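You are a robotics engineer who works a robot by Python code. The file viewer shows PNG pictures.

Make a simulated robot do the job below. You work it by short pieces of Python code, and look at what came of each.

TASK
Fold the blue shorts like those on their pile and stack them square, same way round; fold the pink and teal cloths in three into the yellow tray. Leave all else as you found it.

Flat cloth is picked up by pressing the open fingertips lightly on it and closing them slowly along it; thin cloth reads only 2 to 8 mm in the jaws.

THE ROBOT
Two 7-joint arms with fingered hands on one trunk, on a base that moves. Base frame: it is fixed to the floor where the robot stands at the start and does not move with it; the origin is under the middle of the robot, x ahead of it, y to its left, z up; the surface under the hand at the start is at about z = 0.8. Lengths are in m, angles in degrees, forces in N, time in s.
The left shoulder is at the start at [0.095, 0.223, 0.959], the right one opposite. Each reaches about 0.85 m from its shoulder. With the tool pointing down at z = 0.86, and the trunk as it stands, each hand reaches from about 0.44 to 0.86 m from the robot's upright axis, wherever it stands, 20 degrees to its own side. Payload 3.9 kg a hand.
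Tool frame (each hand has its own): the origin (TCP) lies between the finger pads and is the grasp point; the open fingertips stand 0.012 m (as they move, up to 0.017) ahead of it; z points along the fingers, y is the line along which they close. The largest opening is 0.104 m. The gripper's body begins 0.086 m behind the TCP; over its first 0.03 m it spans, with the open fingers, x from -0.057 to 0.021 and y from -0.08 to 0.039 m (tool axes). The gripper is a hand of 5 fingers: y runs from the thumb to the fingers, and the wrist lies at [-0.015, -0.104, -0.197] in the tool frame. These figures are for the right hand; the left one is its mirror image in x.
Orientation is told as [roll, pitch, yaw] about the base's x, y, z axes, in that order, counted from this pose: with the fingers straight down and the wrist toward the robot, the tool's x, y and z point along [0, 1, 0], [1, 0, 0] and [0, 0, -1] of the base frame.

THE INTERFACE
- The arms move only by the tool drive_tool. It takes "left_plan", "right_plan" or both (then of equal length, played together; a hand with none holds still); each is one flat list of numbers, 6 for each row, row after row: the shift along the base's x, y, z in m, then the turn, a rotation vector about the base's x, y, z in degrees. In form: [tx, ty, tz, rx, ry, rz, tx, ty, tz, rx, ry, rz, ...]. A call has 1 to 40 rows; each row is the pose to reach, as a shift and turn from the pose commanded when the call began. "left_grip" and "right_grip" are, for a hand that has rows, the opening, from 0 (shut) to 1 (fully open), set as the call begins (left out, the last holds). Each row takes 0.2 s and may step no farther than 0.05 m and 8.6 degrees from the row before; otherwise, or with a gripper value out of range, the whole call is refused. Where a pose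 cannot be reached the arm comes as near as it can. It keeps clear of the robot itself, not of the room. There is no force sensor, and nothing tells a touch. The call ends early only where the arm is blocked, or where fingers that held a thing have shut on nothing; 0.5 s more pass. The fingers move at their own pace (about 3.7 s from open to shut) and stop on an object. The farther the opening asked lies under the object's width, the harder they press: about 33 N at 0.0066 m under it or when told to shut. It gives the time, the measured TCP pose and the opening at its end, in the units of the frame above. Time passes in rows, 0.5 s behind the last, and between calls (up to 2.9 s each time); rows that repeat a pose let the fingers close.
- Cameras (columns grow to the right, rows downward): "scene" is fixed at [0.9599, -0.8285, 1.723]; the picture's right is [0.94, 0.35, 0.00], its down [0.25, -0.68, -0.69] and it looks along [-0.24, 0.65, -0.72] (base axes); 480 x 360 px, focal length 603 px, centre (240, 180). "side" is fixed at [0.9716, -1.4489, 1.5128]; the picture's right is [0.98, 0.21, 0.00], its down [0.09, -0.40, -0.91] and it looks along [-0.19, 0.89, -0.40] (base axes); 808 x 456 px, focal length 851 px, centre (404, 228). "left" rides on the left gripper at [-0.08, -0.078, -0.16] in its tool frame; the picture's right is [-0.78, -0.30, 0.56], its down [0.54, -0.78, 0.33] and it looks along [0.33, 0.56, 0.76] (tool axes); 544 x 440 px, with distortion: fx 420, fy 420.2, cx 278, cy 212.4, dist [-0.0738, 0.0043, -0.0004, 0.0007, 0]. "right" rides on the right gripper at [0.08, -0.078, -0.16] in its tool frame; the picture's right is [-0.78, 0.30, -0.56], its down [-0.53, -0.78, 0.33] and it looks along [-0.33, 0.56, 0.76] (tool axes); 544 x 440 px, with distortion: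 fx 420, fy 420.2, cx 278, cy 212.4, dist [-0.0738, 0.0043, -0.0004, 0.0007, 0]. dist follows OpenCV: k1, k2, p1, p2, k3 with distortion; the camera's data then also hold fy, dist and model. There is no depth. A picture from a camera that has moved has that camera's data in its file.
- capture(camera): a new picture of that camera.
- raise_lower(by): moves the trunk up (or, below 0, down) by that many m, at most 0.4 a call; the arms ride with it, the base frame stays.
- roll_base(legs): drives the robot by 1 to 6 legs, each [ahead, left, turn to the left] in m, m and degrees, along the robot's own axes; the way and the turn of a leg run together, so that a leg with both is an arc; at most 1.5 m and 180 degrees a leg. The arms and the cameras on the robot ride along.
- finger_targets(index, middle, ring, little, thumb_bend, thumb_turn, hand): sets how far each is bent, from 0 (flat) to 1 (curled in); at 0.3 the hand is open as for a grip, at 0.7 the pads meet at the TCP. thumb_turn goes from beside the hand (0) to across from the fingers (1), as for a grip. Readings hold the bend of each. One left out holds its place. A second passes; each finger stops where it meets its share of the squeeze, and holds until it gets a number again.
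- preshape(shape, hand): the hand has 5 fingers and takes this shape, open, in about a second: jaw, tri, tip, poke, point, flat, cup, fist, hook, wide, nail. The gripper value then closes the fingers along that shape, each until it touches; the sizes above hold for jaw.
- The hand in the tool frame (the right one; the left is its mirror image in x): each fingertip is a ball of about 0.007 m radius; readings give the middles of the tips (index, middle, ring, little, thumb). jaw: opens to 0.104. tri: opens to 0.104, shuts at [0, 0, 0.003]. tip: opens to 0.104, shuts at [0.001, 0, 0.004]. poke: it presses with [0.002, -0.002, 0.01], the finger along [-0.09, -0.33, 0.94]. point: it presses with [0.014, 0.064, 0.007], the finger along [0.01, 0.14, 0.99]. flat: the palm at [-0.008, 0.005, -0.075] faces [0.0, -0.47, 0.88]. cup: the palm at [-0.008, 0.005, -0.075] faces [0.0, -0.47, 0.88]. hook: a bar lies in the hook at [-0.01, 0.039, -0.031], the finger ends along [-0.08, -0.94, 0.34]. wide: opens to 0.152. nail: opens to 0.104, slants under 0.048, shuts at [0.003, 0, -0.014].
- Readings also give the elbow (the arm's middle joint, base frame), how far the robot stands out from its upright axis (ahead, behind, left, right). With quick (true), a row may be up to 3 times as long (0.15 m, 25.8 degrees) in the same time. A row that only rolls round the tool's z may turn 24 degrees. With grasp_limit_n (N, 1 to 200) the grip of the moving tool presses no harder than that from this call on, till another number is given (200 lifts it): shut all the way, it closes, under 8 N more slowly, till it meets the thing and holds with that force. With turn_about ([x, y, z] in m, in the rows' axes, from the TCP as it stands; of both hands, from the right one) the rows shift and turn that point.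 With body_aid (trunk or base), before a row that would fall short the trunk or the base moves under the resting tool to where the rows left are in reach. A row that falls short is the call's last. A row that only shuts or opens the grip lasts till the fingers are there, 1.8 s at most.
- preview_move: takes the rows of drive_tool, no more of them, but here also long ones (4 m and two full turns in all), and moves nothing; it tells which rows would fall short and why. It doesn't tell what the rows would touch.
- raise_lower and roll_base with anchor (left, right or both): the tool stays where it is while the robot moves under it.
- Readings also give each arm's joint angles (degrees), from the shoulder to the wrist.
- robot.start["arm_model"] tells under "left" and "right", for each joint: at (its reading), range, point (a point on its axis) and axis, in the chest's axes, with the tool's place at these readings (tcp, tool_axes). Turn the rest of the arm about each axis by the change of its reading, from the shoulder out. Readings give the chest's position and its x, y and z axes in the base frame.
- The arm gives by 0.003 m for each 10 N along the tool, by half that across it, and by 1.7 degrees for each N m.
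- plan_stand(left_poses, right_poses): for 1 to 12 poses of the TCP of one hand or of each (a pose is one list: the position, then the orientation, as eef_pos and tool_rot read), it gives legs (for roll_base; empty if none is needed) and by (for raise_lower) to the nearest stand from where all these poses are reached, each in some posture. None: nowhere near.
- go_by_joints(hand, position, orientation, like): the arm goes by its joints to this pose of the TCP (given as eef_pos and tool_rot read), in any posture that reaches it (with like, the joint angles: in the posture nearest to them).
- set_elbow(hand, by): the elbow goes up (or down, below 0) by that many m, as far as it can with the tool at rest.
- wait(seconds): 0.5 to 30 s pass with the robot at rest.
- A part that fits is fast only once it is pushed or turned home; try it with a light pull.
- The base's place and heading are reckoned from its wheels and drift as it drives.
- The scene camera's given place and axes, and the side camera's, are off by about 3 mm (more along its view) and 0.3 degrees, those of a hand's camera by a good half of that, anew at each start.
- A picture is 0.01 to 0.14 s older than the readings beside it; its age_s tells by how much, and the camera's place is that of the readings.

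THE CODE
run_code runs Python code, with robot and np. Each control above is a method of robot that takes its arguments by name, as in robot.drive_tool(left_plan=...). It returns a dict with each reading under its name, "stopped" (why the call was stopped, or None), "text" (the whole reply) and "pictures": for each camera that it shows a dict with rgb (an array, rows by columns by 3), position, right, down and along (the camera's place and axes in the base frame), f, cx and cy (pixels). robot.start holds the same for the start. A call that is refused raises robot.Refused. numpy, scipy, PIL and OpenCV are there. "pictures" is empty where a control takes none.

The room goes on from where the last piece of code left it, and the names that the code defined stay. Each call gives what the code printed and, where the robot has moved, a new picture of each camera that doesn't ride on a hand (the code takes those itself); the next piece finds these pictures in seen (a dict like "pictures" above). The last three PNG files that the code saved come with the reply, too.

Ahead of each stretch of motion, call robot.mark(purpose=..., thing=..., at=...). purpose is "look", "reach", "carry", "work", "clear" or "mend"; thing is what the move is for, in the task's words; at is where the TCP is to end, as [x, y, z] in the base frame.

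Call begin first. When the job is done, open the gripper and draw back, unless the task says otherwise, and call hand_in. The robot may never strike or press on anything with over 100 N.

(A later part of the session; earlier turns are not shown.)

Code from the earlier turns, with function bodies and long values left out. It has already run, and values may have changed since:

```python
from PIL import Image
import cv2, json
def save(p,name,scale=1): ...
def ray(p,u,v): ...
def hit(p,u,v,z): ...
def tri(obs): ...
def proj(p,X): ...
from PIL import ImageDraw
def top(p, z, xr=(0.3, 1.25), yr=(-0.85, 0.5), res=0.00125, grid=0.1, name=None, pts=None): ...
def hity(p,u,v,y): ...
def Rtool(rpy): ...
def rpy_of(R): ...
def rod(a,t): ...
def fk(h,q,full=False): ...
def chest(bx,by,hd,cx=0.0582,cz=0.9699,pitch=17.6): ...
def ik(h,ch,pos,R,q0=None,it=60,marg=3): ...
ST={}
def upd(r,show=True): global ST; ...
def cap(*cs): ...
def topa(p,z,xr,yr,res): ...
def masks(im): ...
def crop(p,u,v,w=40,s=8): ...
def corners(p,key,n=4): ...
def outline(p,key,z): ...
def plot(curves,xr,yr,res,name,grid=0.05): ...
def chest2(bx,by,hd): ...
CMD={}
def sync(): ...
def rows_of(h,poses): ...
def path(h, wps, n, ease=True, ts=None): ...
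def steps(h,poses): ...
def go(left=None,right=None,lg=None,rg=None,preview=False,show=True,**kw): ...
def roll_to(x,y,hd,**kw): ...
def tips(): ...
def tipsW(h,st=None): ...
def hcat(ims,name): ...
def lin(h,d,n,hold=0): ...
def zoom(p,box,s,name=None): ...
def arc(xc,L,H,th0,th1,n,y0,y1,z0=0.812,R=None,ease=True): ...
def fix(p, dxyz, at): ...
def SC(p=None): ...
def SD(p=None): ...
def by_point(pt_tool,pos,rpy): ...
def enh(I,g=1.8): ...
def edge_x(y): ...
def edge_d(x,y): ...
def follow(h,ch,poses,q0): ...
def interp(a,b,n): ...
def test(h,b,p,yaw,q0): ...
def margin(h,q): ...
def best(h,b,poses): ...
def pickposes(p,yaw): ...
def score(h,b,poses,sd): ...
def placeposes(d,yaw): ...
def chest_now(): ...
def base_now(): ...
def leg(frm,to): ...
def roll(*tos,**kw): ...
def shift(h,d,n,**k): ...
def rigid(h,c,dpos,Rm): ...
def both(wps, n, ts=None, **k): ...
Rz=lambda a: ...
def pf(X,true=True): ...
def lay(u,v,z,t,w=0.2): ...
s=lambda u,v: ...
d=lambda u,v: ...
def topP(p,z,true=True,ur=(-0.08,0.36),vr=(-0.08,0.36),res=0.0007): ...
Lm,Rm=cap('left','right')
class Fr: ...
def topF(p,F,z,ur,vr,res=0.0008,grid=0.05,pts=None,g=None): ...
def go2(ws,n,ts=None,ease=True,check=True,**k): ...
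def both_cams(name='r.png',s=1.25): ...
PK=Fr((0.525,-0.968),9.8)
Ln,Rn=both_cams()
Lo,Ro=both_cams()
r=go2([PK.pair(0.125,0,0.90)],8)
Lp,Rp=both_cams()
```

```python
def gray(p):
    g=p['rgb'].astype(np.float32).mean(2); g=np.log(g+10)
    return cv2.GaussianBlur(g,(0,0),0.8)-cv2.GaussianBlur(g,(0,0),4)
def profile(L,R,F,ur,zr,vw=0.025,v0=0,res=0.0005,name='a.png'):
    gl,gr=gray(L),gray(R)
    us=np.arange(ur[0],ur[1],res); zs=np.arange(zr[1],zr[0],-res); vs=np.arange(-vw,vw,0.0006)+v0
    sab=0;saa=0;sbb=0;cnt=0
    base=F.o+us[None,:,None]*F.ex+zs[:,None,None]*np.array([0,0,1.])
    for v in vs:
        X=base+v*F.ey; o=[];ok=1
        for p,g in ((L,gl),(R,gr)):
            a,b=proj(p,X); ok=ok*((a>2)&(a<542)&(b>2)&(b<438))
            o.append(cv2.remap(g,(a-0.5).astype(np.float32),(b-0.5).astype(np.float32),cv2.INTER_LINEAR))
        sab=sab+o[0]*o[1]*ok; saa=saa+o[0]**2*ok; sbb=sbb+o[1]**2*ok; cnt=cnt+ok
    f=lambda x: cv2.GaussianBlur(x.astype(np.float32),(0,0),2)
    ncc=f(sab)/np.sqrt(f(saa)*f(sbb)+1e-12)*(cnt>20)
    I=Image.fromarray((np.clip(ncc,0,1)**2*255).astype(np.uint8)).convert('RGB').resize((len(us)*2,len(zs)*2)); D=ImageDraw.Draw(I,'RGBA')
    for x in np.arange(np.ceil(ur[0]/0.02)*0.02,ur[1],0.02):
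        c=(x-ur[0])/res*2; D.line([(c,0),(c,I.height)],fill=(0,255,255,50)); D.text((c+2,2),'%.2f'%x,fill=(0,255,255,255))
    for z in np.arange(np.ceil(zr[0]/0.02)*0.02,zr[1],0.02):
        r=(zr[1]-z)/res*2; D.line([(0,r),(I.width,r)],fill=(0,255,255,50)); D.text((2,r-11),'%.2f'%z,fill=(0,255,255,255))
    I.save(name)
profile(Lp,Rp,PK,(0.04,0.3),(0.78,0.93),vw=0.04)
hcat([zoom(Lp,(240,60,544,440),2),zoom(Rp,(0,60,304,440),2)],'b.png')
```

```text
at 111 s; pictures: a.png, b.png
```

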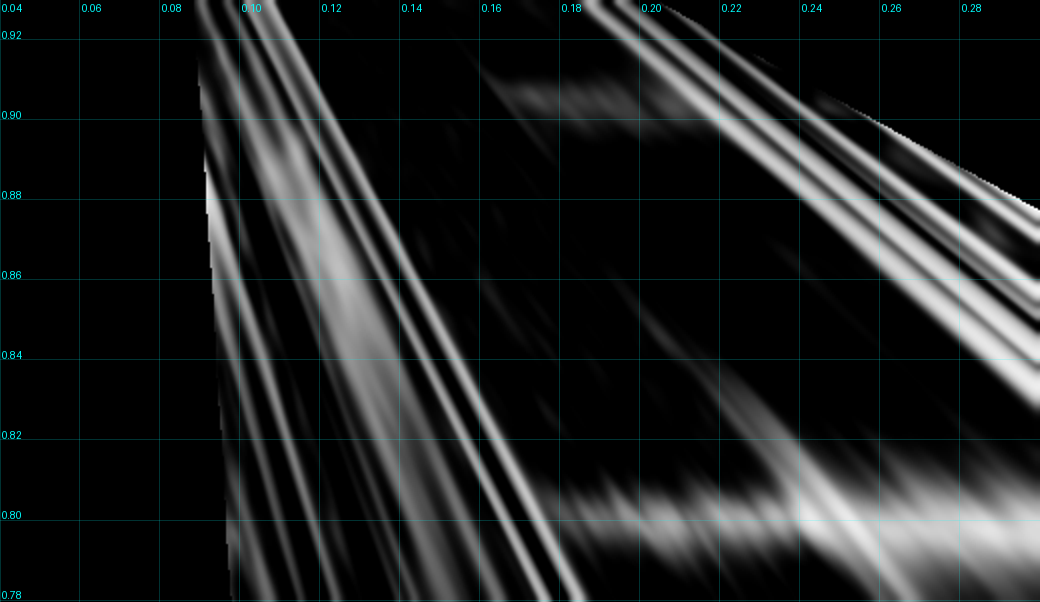

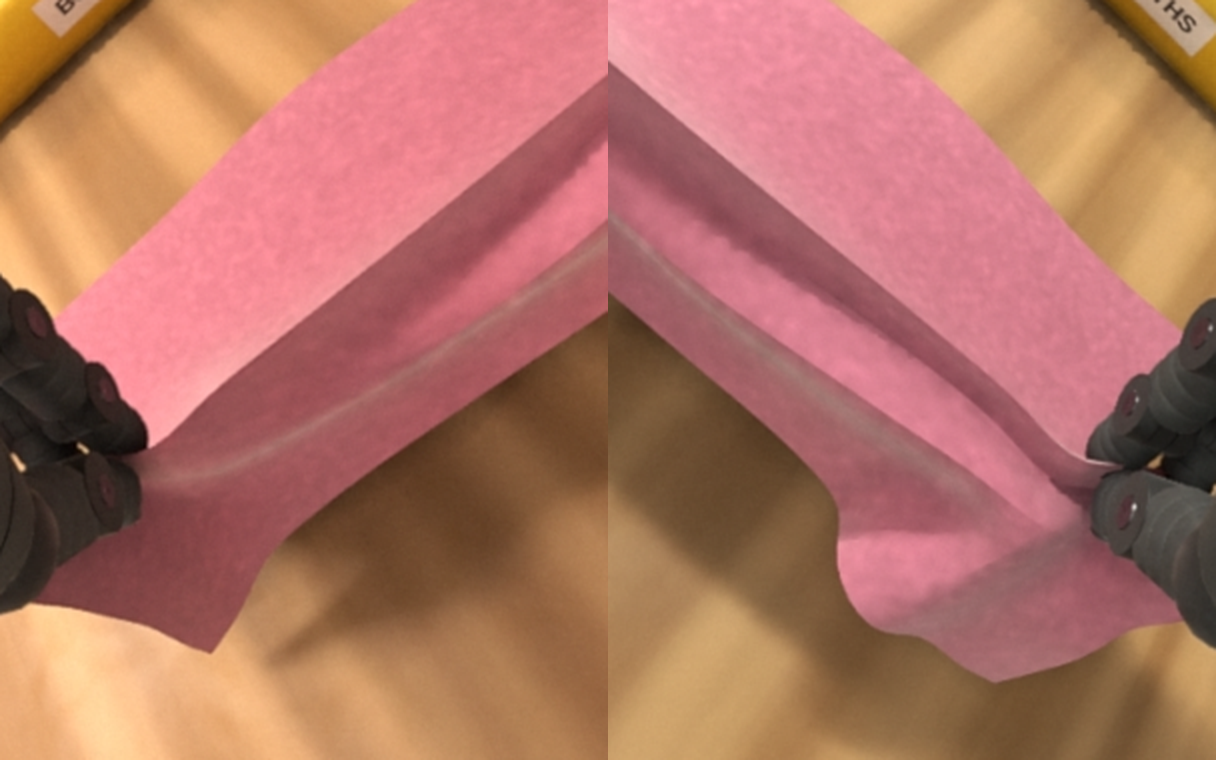

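```python
k=1.25
nl,e=tri([(Lm,317,167),(Ln,174/k,120/k),(Lo,82/k,93/k)]); print('near left rim',nl,e,PK.l(nl))
nr,e=tri([(Rm,771-544,153),(Rn,(1208-680)/k,135/k),(Ro,(1303-680)/k,114/k)]); print('near right rim',nr,e,PK.l(nr))
fr_,e=tri([(Rm,845-544,14),(Rp,(1250-680)/k,32/k)]); print('far right rim',fr_,e,PK.l(fr_))
zr=(nl[2]+nr[2])/2
print('far left rim',PK.l(hit(Lm,245,25,zr)),'far right',PK.l(hit(Rm,845-544,14,zr)))
TR=Fr(((nl+nr)/2)[:2],np.degrees(np.arctan2(*(nl-nr)[[0,1]]*[-1,1]))); print(TR.o,TR.a)
hcat([topF(p,TR,zr,(-0.05,0.38),(-0.26,0.26),grid=0.02) for p in (Lm,Rm)],'a.png')
hcat([topF(p,TR,0.804,(-0.05,0.38),(-0.26,0.26),grid=0.02) for p in (Lm,Rm)],'b.png')
print('table edge pts',TR.l(hit(Ln,480/k,548/k,0.8)),TR.l(hit(Rn,(830-680)/k,545/k,0.8)),'right edge',TR.l(hit(Rn,(1108-680)/k,548/k,0.8)),TR.l(hit(Rm,866-544,42,0.8)))
```

```text
near left rim [ 0.8488 -0.7402  0.8493] [0.0019, 0.0011, 0.0013] [0.3579 0.1694 0.8493]
near right rim [ 0.8941 -1.089   0.8516] [0.001, 0.0001, 0.0009] [ 0.3432 -0.1821  0.8516]
far right rim [ 1.2152 -1.0443  0.8489] [0.0023, 0.0023] [ 0.6672 -0.1927  0.8489]
far left rim [0.6788 0.1609 0.8505] far right [ 0.6667 -0.1905  0.8505]
[ 0.8715 -0.9146  0.    ] 7.405389707972676
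table edge pts [-0.3782  0.1215  0.8   ] [-0.381  -0.1142  0.8   ] right edge [-0.3042 -0.2581  0.8   ] [ 0.385  -0.2392  0.8   ]
at 111 s; pictures: a.png, b.png
```

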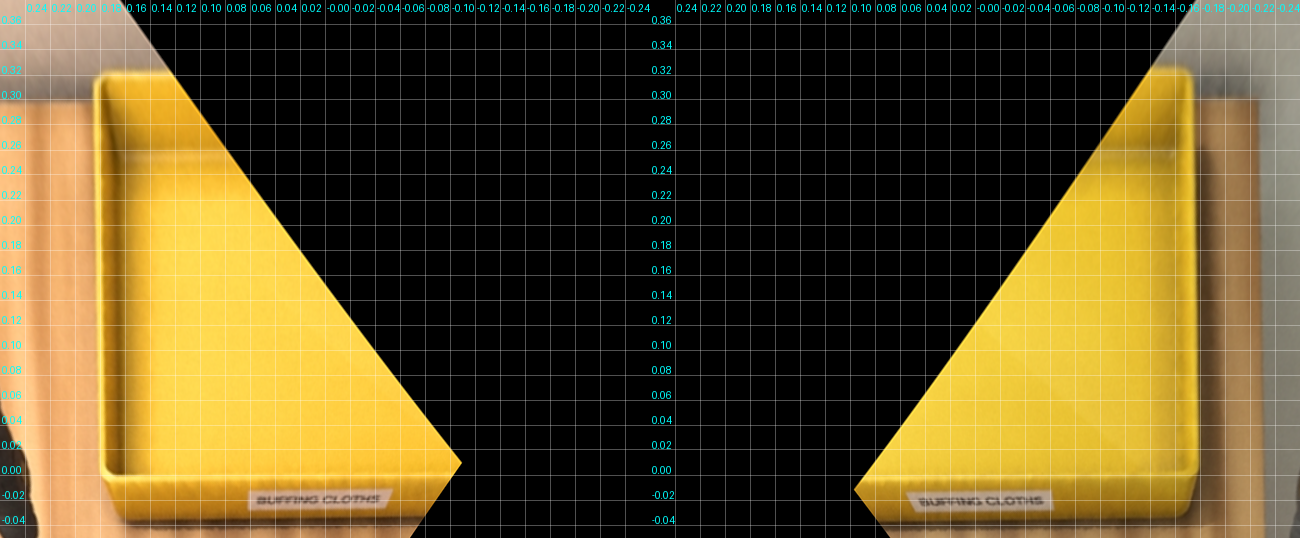

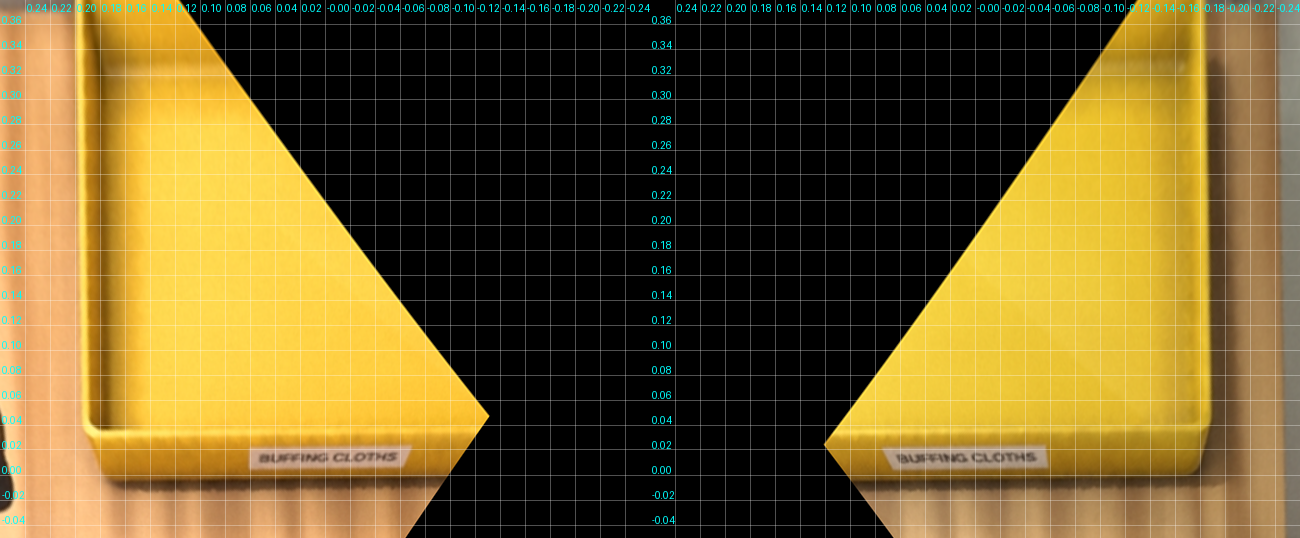

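```python
TR=Fr(TR.o[:2]+0.001*TR.ey[:2],7.2)
qL=np.array(ST['left_joint angles']); qR=np.array(ST['right_joint angles'])
for t in [0,12,25]:
  ws=[TR.pair(0.13,0,1.05,0),TR.pair(0.17,0,0.985,t*0.5),TR.pair(0.27,0,0.885,t),TR.pair(0.18,0,0.82,t)]
  for dh in [0,-5,-10]:
    b=TR.w(-0.505,0.125,0); b=(b[0],b[1],TR.a+dh)
    wl,ml,ol=score('left',b,[w[0] for w in ws],qL); wr,mr,orr=score('right',b,[w[1] for w in ws],qR)
    print(t,dh,np.round(b,3),'edge %.3f'%edge_d(b[0],b[1]),'L %.3f %.0f'%(wl,ml),'R %.3f %.0f'%(wr,mr),ol[2][0].round(0),orr[2][0].round(0))
```

```text
0 0 [ 0.355 -0.853  7.2  ] edge 0.136 L 0.037 6 R 0.011 6 [ 85. -17. -26.   8.  12. -46.  17.] [ 89.   7. -86.   8.  91. -47.  -8.]
0 -5 [ 0.355 -0.853  2.2  ] edge 0.136 L 0.023 6 R 0.025 6 [ 89. -10. -83.   8.  68. -46.  21.] [ 89.   1. -86.   8.  89. -44.  -8.]
0 -10 [ 0.355 -0.853 -2.8  ] edge 0.136 L 0.008 6 R 0.040 6 [ 89.  -5. -82.   8.  69. -49.  20.] [ 89.  -4. -85.   8.  87. -41.  -7.]
12 0 [ 0.355 -0.853  7.2  ] edge 0.136 L 0.013 6 R 0.000 35 [ 84. -17. -44.   8.  21. -38.  24.] [ 88.  21. -93.  37.  77. -35.  16.]
12 -5 [ 0.355 -0.853  2.2  ] edge 0.136 L 0.000 17 R 0.000 15 [ 87.  -6. -88.  20.  57. -41.  36.] [ 87.   6. -87.  17.  86. -35.  -2.]
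12 -10 [ 0.355 -0.853 -2.8  ] edge 0.136 L 0.000 31 R 0.014 6 [ 87.   8. -90.  38.  51. -46.  48.] [ 87.  -4. -83.   8.  88. -33. -10.]
25 0 [ 0.355 -0.853  7.2  ] edge 0.136 L 0.000 16 R 0.000 48 [ 85.  -7. -95.  30.  35. -34.  61.] [ 86.  29. -97.  54.  44. -24.  50.]
25 -5 [ 0.355 -0.853  2.2  ] edge 0.136 L 0.000 28 R 0.000 42 [ 85.   5. -95.  43.  30. -40.  68.] [ 86.  19. -97.  44.  53. -21.  40.]
25 -10 [ 0.355 -0.853 -2.8  ] edge 0.136 L 0.000 34 R 0.000 28 [ 85.  14. -95.  53.  27. -45.  72.] [ 85.   7. -95.  30.  69. -19.  20.]
at 111 s; pictures: none, as the robot has not moved
```

```python
BT=TR.w(-0.507,0.13,0); BT=(BT[0],BT[1],2.2)
def pre(pose,bt):
    xy,hd=base_now(); Rr=Rz(hd-bt[2]); return (np.array([xy[0],xy[1],0])+Rr@(pose[0]-np.array([bt[0],bt[1],0])),Rr@pose[1])
tg=TR.pair(0.13,0,1.055,10)
w2=(pre(tg[0],BT),pre(tg[1],BT)); print(PK.l(w2[0][0]),PK.l(w2[1][0]))
r=go2([PK.pair(0.215,-0.01,0.985,3),w2],11)
Lq,Rq=both_cams('b.png')
if r is not None and not r['stopped']:
    r=roll(BT)
    Lr,Rr_=both_cams()
    hcat([topF(p,TR,0.85,(-0.05,0.38),(-0.26,0.26),grid=0.02) for p in (Lr,Rr_)],'a.png')
```

```text
[0.27   0.0426 1.055 ] [ 0.2817 -0.1571  1.055 ]
t 114.6 stopped None
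  left [0.7844, -0.8816, 1.0549] [1.7, -9.9, 5.0] op 0.0 q [102.7, 16.6, -84.4, 78.8, 55.0, -76.7, 61.0] el [0.457, -0.651, 1.182]
  right [0.8298, -1.0764, 1.0547] [-1.4, -10.0, 21.3] op 0.0 q [105.7, 38.5, -89.8, 82.4, 70.4, -59.4, 36.7] el [0.505, -1.36, 1.186]
  base [0.1568, -0.9957, 8.1] chest [0.1497, -0.9967, 1.1346] pitch 4.4 trunk [-0.249, 0.142] out [0.69, 0.39, 0.36, 0.48]
t 117.7 stopped None
  left [0.983, -0.8025, 1.0551] [1.7, -9.9, -0.9] op 0.0 q [102.7, 16.7, -84.4, 78.9, 55.0, -76.7, 61.1] el [0.681, -0.539, 1.182]
  right [1.0076, -1.0008, 1.0551] [-1.4, -10.0, 15.4] op 0.0 q [105.8, 38.6, -89.8, 82.6, 70.4, -59.5, 36.8] el [0.656, -1.251, 1.186]
  base [0.3474, -0.8523, 2.3] chest [0.3402, -0.8519, 1.1346] pitch 4.3 trunk [-0.25, 0.142] out [0.69, 0.39, 0.36, 0.48]
  heading by chest 2.24
at 118 s; pictures: scene, side, b.png, r.png, a.png
```

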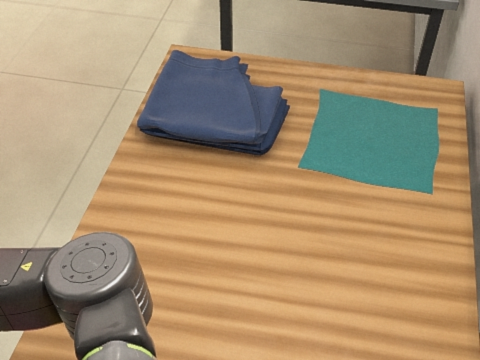

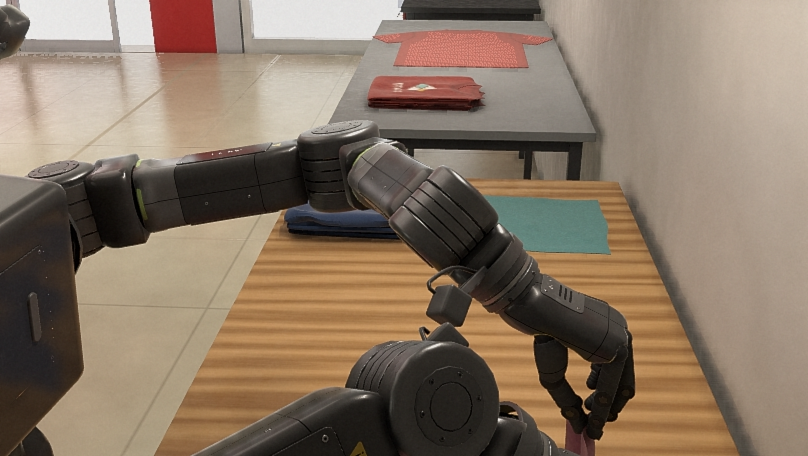

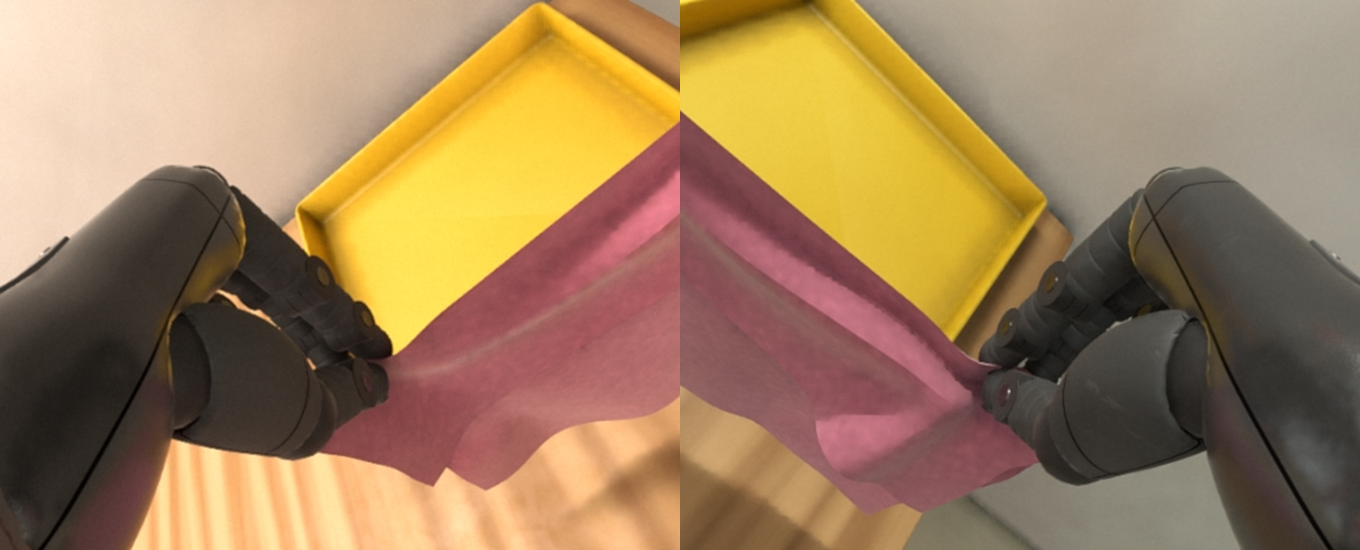

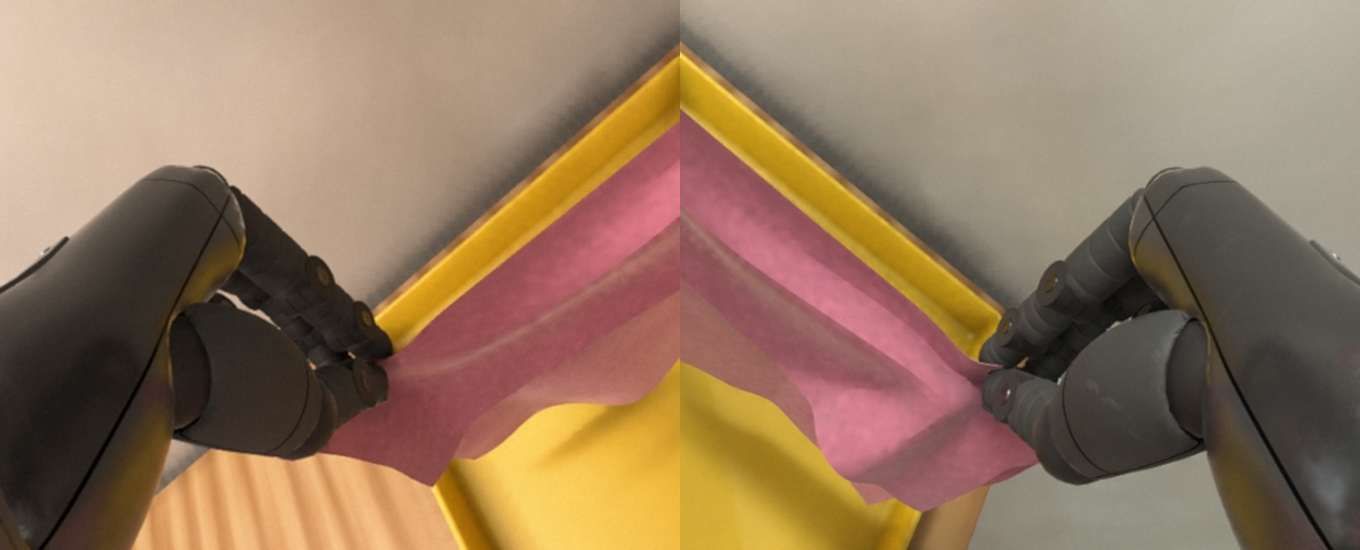

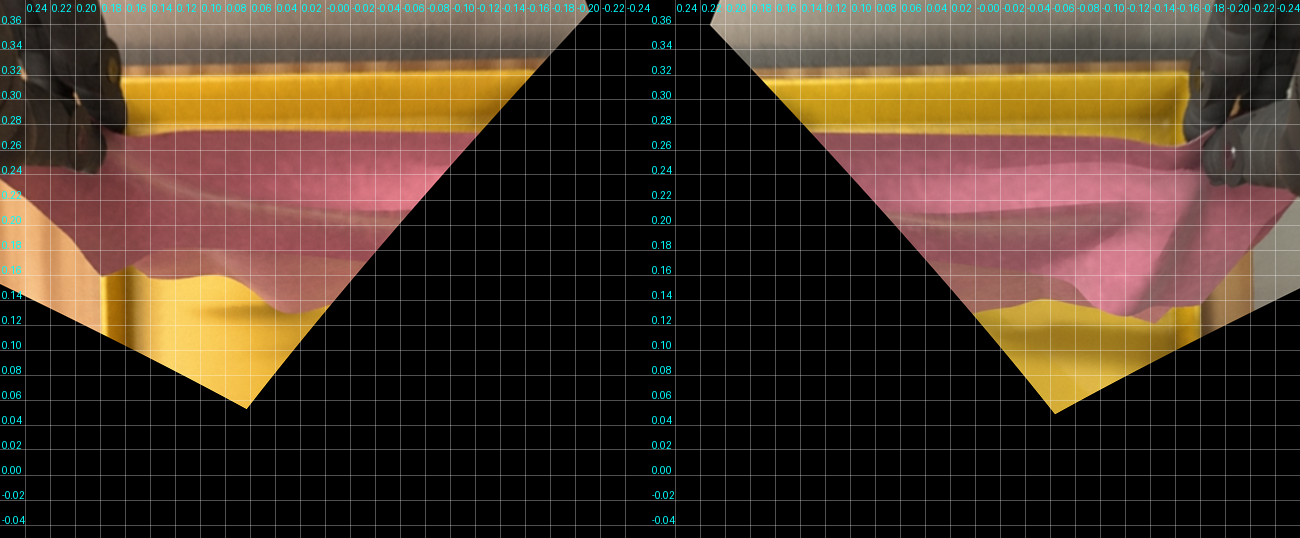

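```python
TR=Fr(TR.w(-0.003,-0.002,0)[:2],7.8)
robot.mark(purpose='work',thing='pink cloth',at=list(TR.w(0.18,-0.1,0.82).round(3)))
hw=0.102
r=go2([TR.pair(0.122,0,0.99,12,hw),TR.pair(0.175,0,0.966,16,hw),TR.pair(0.218,0,0.936,20,hw)],12,ts=[0.35,0.68,1])
Ls,Rs=both_cams()
hcat([topF(p,TR,0.805,(0.0,0.38),(-0.22,0.22),res=0.0007,grid=0.02) for p in (Ls,Rs)],'a.png')
```

```text
t 120.7 stopped None
  left [1.0705, -0.7862, 0.9346] [2.7, -19.5, -0.9] op 0.0 q [89.5, 12.5, -90.2, 63.5, 35.2, -56.0, 65.6] el [0.689, -0.563, 1.106]
  right [1.0981, -0.986, 0.935] [-2.8, -19.8, 16.4] op 0.0 q [90.6, 29.4, -91.9, 64.4, 53.7, -35.9, 39.8] el [0.686, -1.204, 1.113]
  base [0.3473, -0.8523, 2.3] chest [0.341, -0.8517, 1.1351] pitch 4.4 trunk [-0.25, 0.142] out [0.78, 0.39, 0.34, 0.44]
at 121 s; pictures: scene, side, r.png, a.png
```

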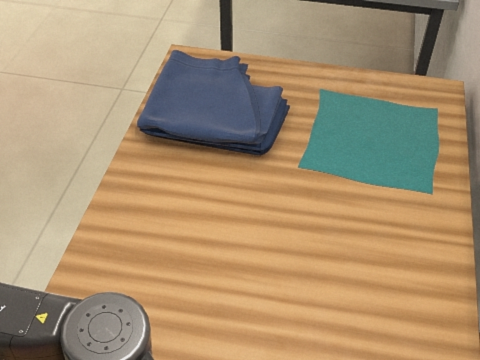

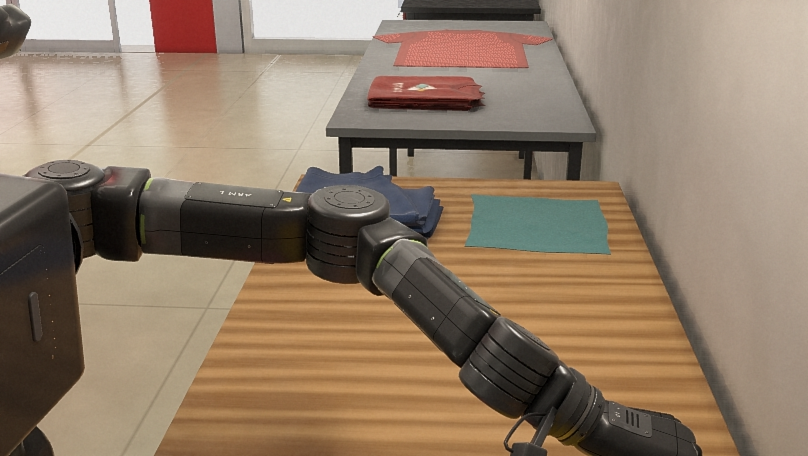

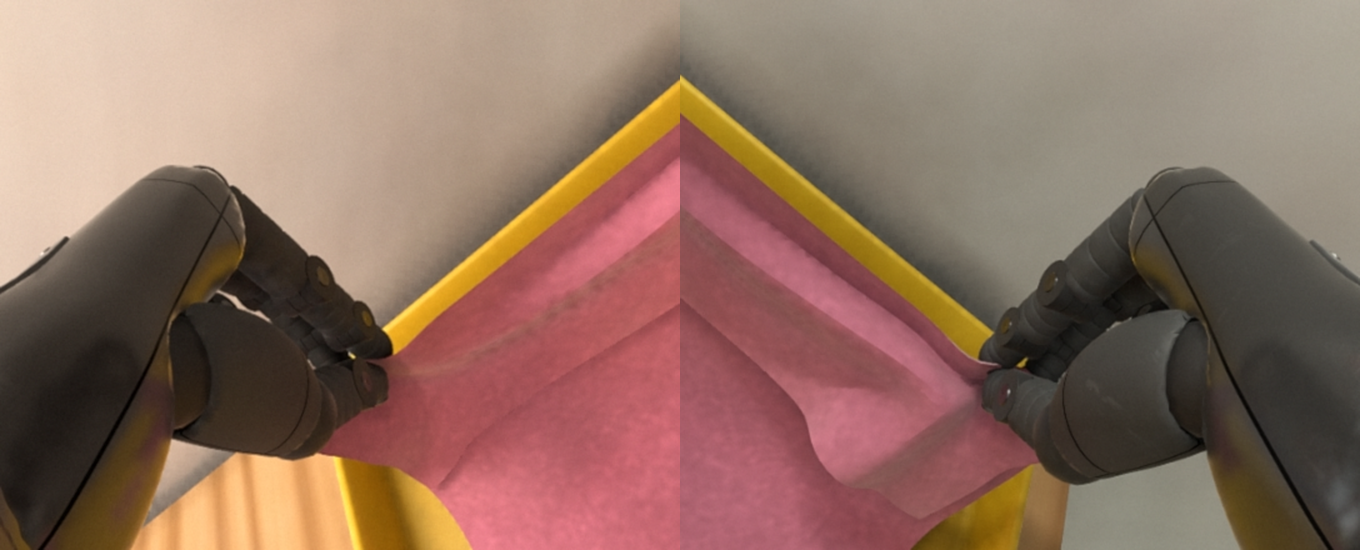

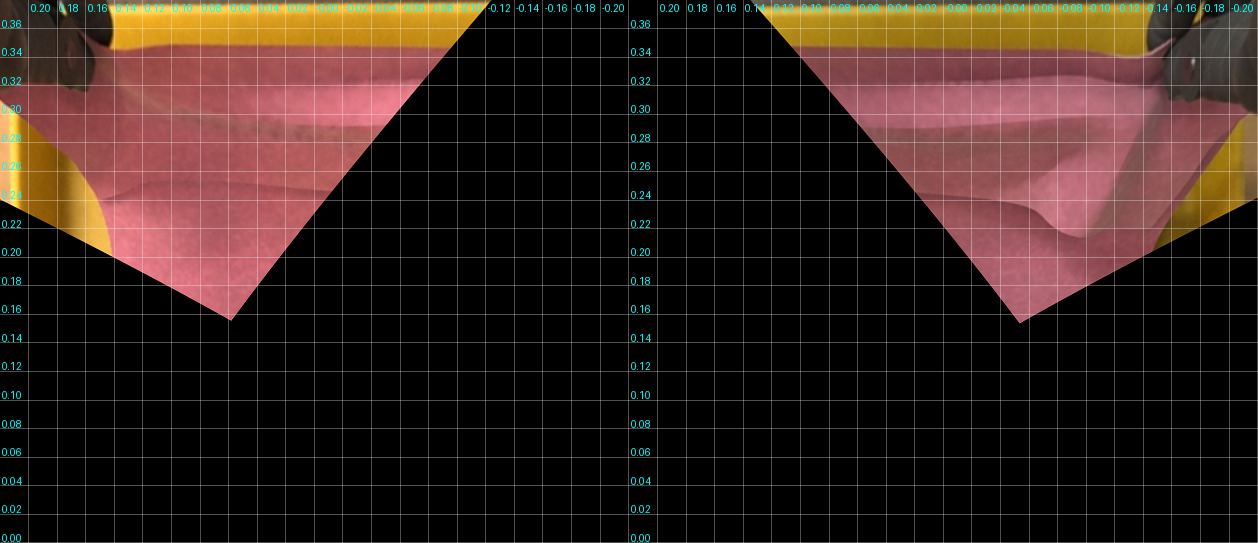

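```python
def gray2(p,s0=0.7,s1=3):
    g=np.log(p['rgb'].astype(np.float32)[...,1]*0.6+p['rgb'].astype(np.float32)[...,2]*0.3+p['rgb'].astype(np.float32)[...,0]*0.1+10)
    h=cv2.GaussianBlur(g,(0,0),s0)-cv2.GaussianBlur(g,(0,0),s1); return np.clip(h,-0.02,0.02)
def profile(L,R,F,ur,zr,vw=0.04,v0=0,res=0.0005,name='a.png',sm=2.5):
    gl,gr=gray2(L),gray2(R)
    us=np.arange(ur[0],ur[1],res); zs=np.arange(zr[1],zr[0],-res); vs=np.arange(-vw,vw,0.0006)+v0
    base=F.o+us[None,:,None]*F.ex+zs[:,None,None]*np.array([0,0,1.])
    A=[];B=[];K=[]
    for v in vs:
        X=base+v*F.ey; o=[];ok=1
        for p,g in ((L,gl),(R,gr)):
            a,b=proj(p,X); ok=ok*((a>2)&(a<542)&(b>2)&(b<438))
            o.append(cv2.remap(g,(a-0.5).astype(np.float32),(b-0.5).astype(np.float32),cv2.INTER_LINEAR))
        A.append(o[0]);B.append(o[1]);K.append(ok)
    from scipy.ndimage import gaussian_filter1d as g1
    A=np.array(A);B=np.array(B);K=np.array(K,np.float32)
    w=g1(K,6,axis=0)+1e-6
    A=(A-g1(A*K,6,axis=0)/w)*K; B=(B-g1(B*K,6,axis=0)/w)*K
    f=lambda x: cv2.GaussianBlur(x.sum(0).astype(np.float32),(0,0),sm)
    ncc=f(A*B)/np.sqrt(f(A*A)*f(B*B)+1e-14)*(K.sum(0)>15)
    I=Image.fromarray((np.clip(ncc*1.3,0,1)**2*255).astype(np.uint8)).convert('RGB').resize((len(us)*2,len(zs)*2)); D=ImageDraw.Draw(I,'RGBA')
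    for x in np.arange(np.ceil(ur[0]/0.02)*0.02,ur[1],0.02):
        c=(x-ur[0])/res*2; D.line([(c,0),(c,I.height)],fill=(0,255,255,50)); D.text((c+2,2),'%.2f'%x,fill=(0,255,255,255))
    for z in np.arange(np.ceil(zr[0]/0.02)*0.02,zr[1],0.02):
        r=(zr[1]-z)/res*2; D.line([(0,r),(I.width,r)],fill=(0,255,255,50)); D.text((2,r-11),'%.2f'%z,fill=(0,255,255,255))
    I.save(name)
def avg(c,n=6):
    ps=[cap(c) for i in range(n)]; p=dict(ps[0]); p['rgb']=np.mean([q['rgb'] for q in ps],0).round().astype(np.uint8); return p
Ls,Rs=avg('left'),avg('right')
profile(Ls,Rs,TR,(0.12,0.33),(0.79,0.96))
profile(Lr,Rr_,TR,(0.06,0.33),(0.79,1.07),name='b.png')
```

```text
at 121 s; pictures: a.png, b.png
```

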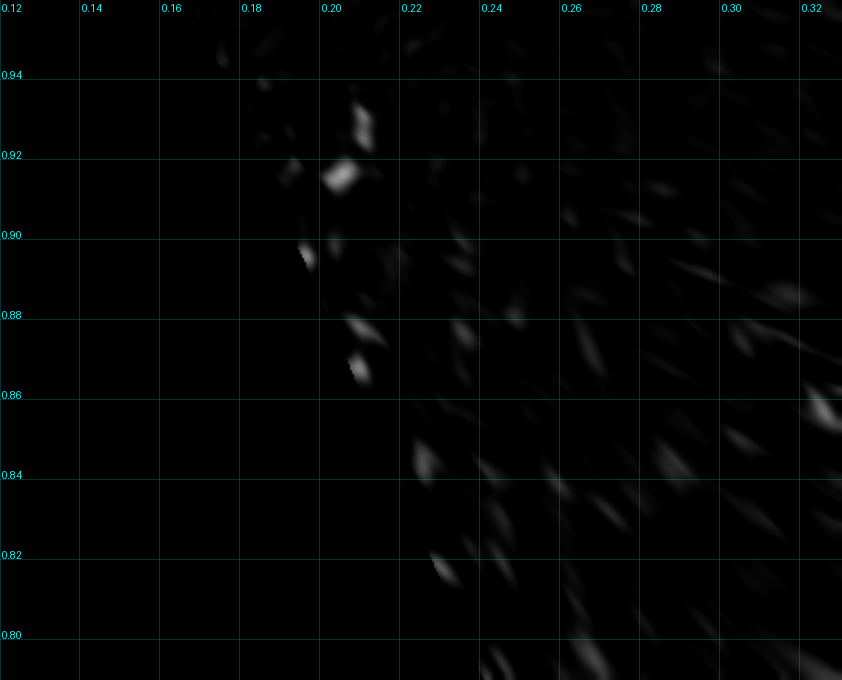

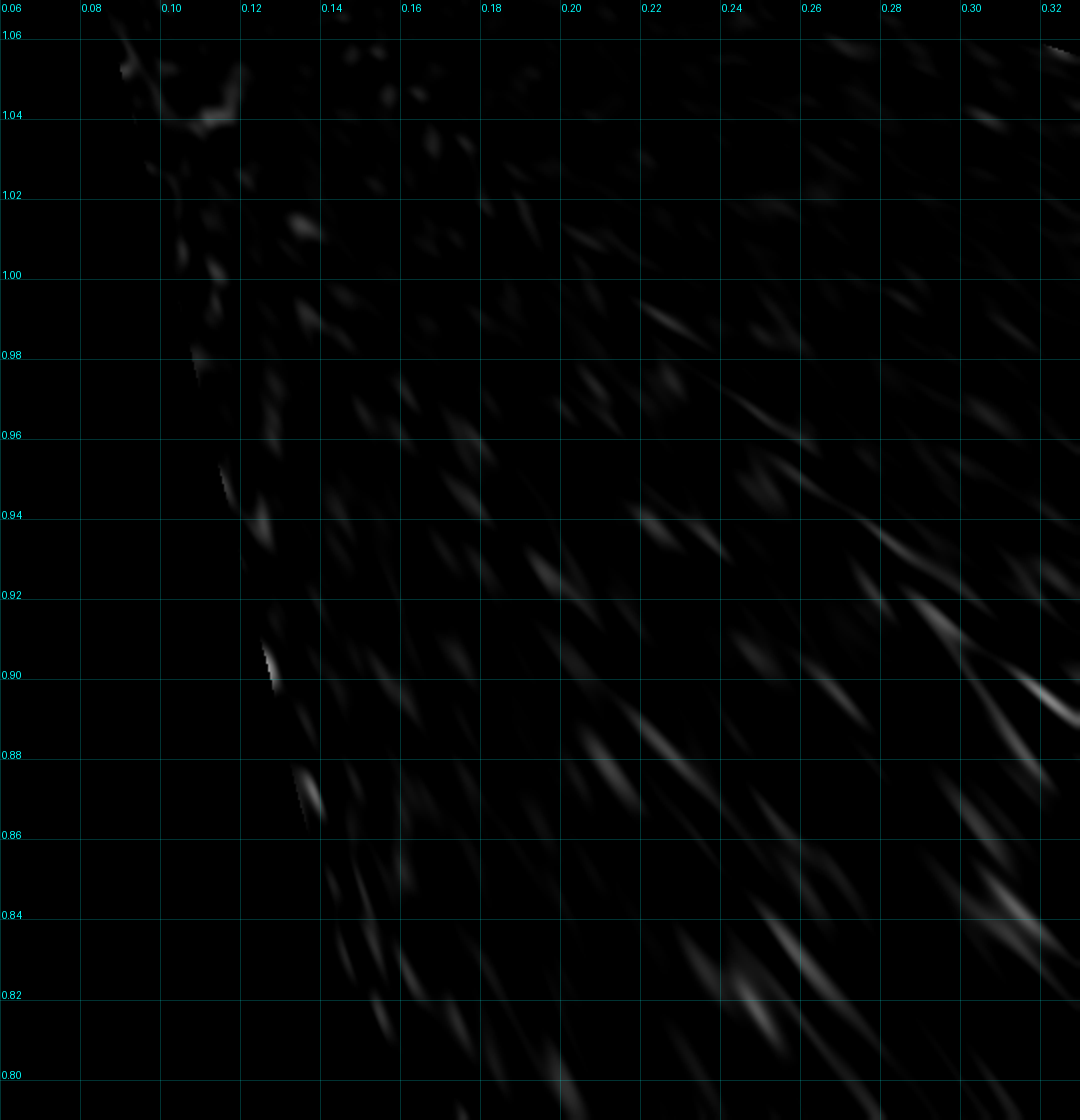

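```python
r=go2([TR.pair(0.273,0,0.883,22,hw),TR.pair(0.243,0,0.867,19,hw),TR.pair(0.215,0,0.848,15,hw)],14,ts=[0.5,0.76,1])
Lt,Rt_=both_cams()
hcat([topF(p,TR,0.805,(0.08,0.38),(-0.22,0.22),res=0.0007,grid=0.02) for p in (Lt,Rt_)],'a.png')
```

```text
t 124.4 stopped None
  left [1.0677, -0.7867, 0.847] [2.0, -14.7, -0.6] op 0.0 q [83.0, 9.1, -92.6, 55.0, 35.6, -49.8, 65.5] el [0.687, -0.582, 1.068]
  right [1.0956, -0.9868, 0.847] [-2.3, -14.9, 16.2] op 0.0 q [84.2, 25.0, -94.3, 55.5, 56.6, -31.1, 36.3] el [0.691, -1.181, 1.078]
  base [0.3473, -0.8523, 2.3] chest [0.3409, -0.8516, 1.1349] pitch 4.4 trunk [-0.25, 0.142] out [0.78, 0.39, 0.32, 0.41]
at 124 s; pictures: scene, side, r.png, a.png
```

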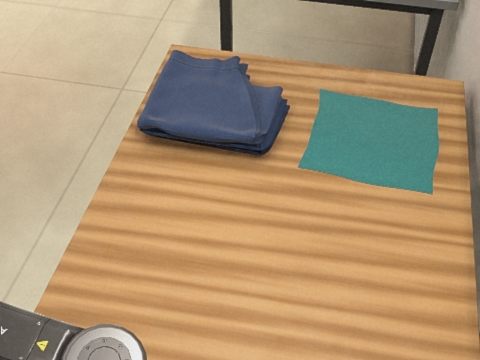

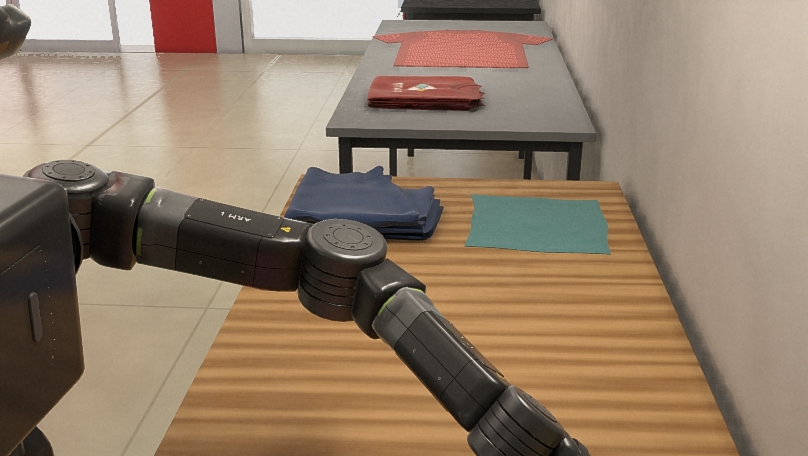

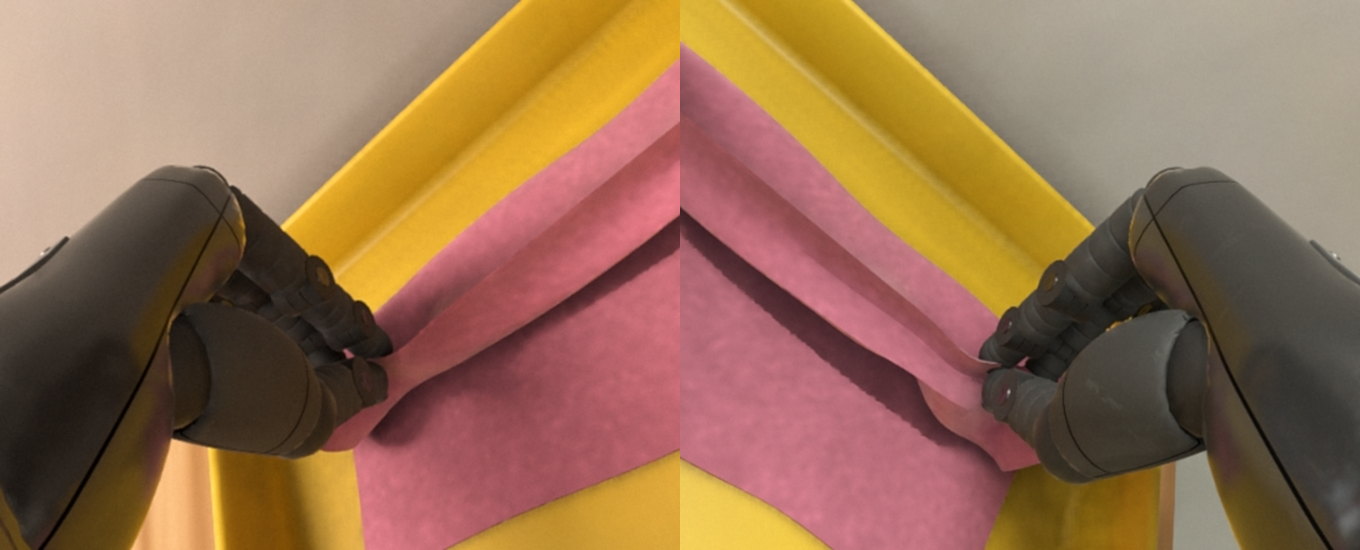

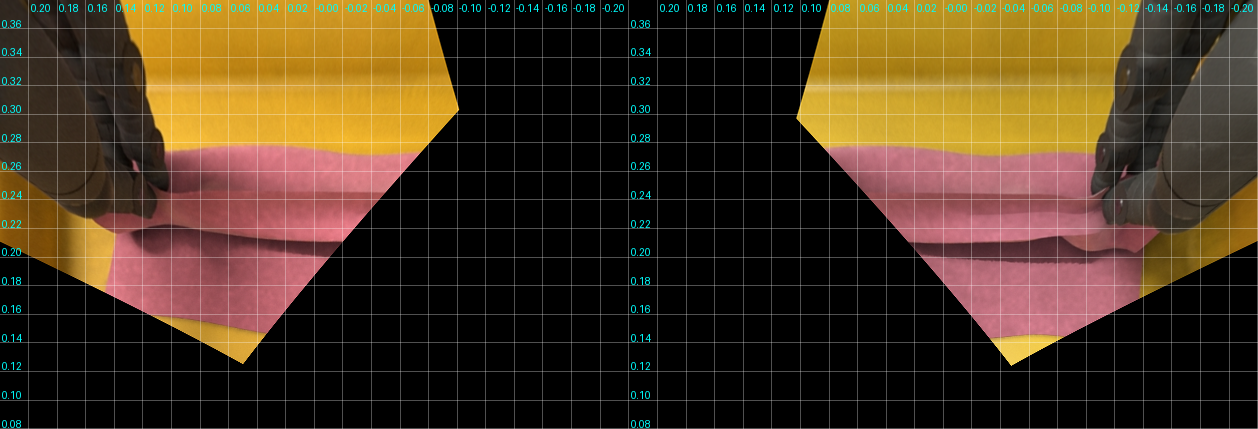

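```python
def pair2(F,ul,ur,z,t,hw=0.102,v=0): return (F.pair(ul,v,z,t,hw)[0],F.pair(ur,v,z,t,hw)[1])
r=go2([pair2(TR,0.178,0.171,0.822,18)],6)
Lu,Ru=both_cams('b.png')
robot.mark(purpose='clear',thing='pink cloth',at=list(TR.w(0.13,-0.1,0.92).round(3)))
r=go2([pair2(TR,0.166,0.159,0.826,18)],7,ease=False,lg=0.3,rg=0.3)
Lv,Rv=both_cams()
hcat([topF(p,TR,0.808,(0.08,0.33),(-0.22,0.22),res=0.0007,grid=0.02) for p in (Lv,Rv)],'a.png')
```

```text
t 126.1 stopped None
  left [1.0304, -0.7922, 0.8228] [2.4, -17.8, -0.8] op 0.0 q [80.0, 13.5, -95.2, 67.8, 24.3, -54.4, 77.7] el [0.679, -0.557, 1.052]
  right [1.0516, -0.9916, 0.8234] [-2.7, -18.2, 16.1] op 0.0 q [79.1, 33.2, -92.7, 72.0, 34.3, -33.2, 56.1] el [0.667, -1.224, 1.058]
  base [0.3474, -0.8523, 2.3] chest [0.3399, -0.8517, 1.135] pitch 4.3 trunk [-0.25, 0.142] out [0.73, 0.39, 0.35, 0.46]
t 127.9 stopped None
  left [1.0195, -0.7924, 0.8262] [2.6, -17.7, -0.8] op 0.0333 q [80.1, 14.9, -95.0, 71.6, 23.7, -56.9, 78.5] el [0.677, -0.55, 1.053]
  right [1.0404, -0.9958, 0.8263] [-2.8, -18.0, 16.0] op 0.0276 q [78.8, 35.3, -92.0, 75.9, 32.9, -35.1, 57.2] el [0.661, -1.235, 1.058]
  base [0.3473, -0.8523, 2.3] chest [0.3402, -0.8518, 1.1349] pitch 4.3 trunk [-0.25, 0.142] out [0.74, 0.39, 0.36, 0.46]
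at 128 s; pictures: scene, side, b.png, r.png, a.png
```

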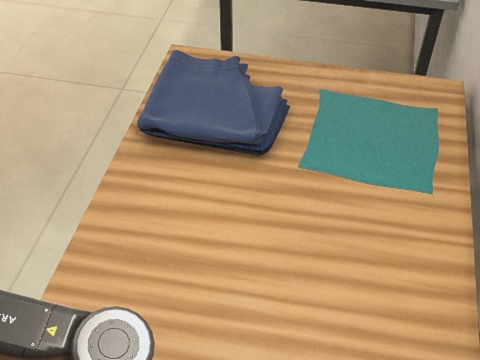

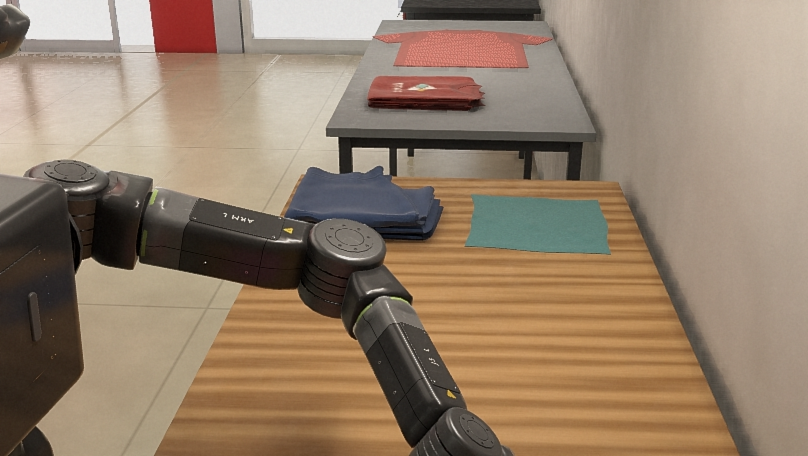

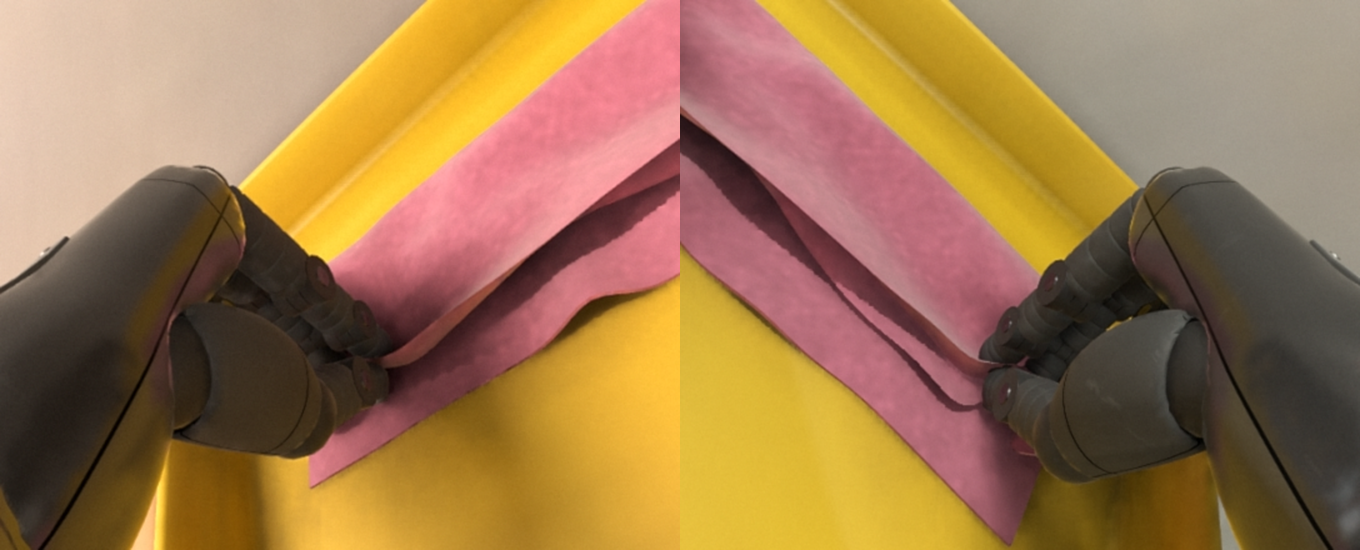

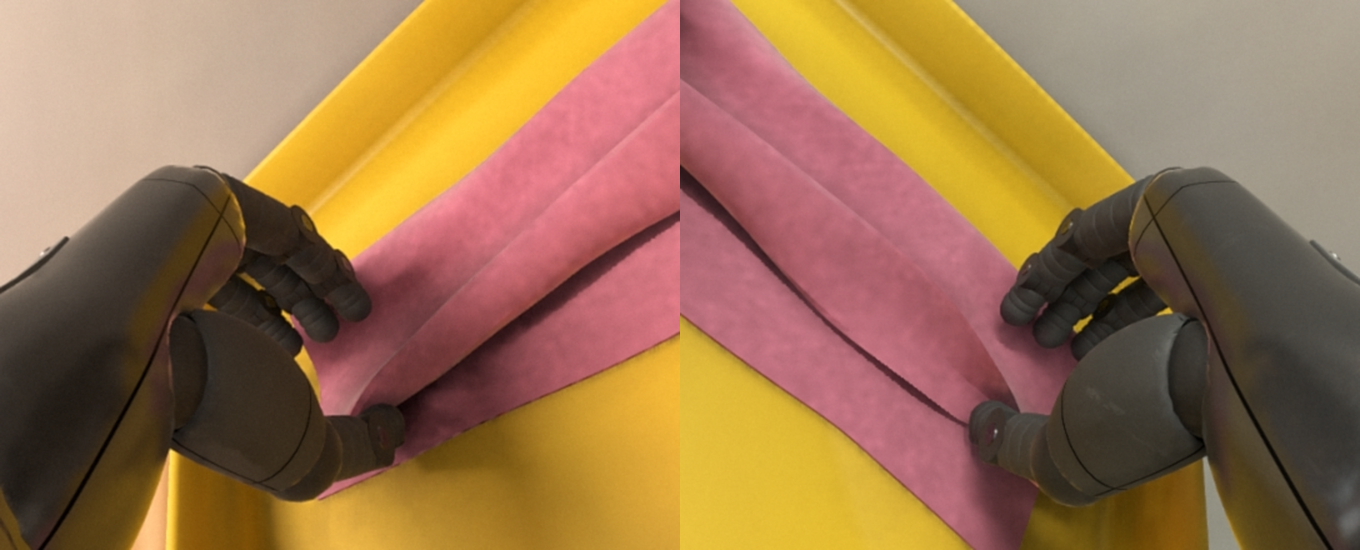

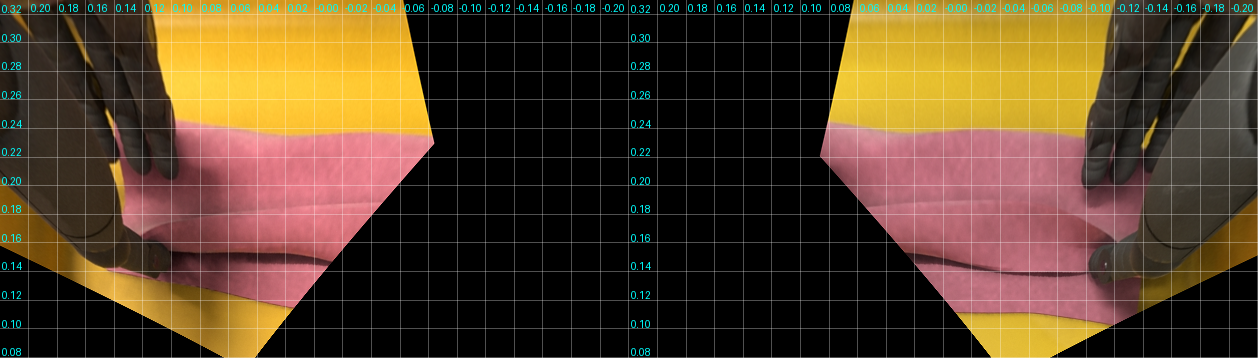

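```python
Lv,Rv=avg('left',8),avg('right',8)
profile(Lv,Rv,TR,(0.08,0.28),(0.79,0.86),vw=0.05,res=0.00033,sm=3)
hcat([zoom(Lv,(200,0,544,440),2),zoom(Rv,(0,0,344,440),2)],'b.png')
hcat([zoom(Lu,(200,0,544,440),2),zoom(Ru,(0,0,344,440),2)],'c.png')
print(TR.l(Lv['position']),TR.l(Rv['position']))
```

```text
[0.0337 0.0337 0.951 ] [ 0.0267 -0.0327  0.9519]
at 128 s; pictures: a.png, b.png, c.png
```

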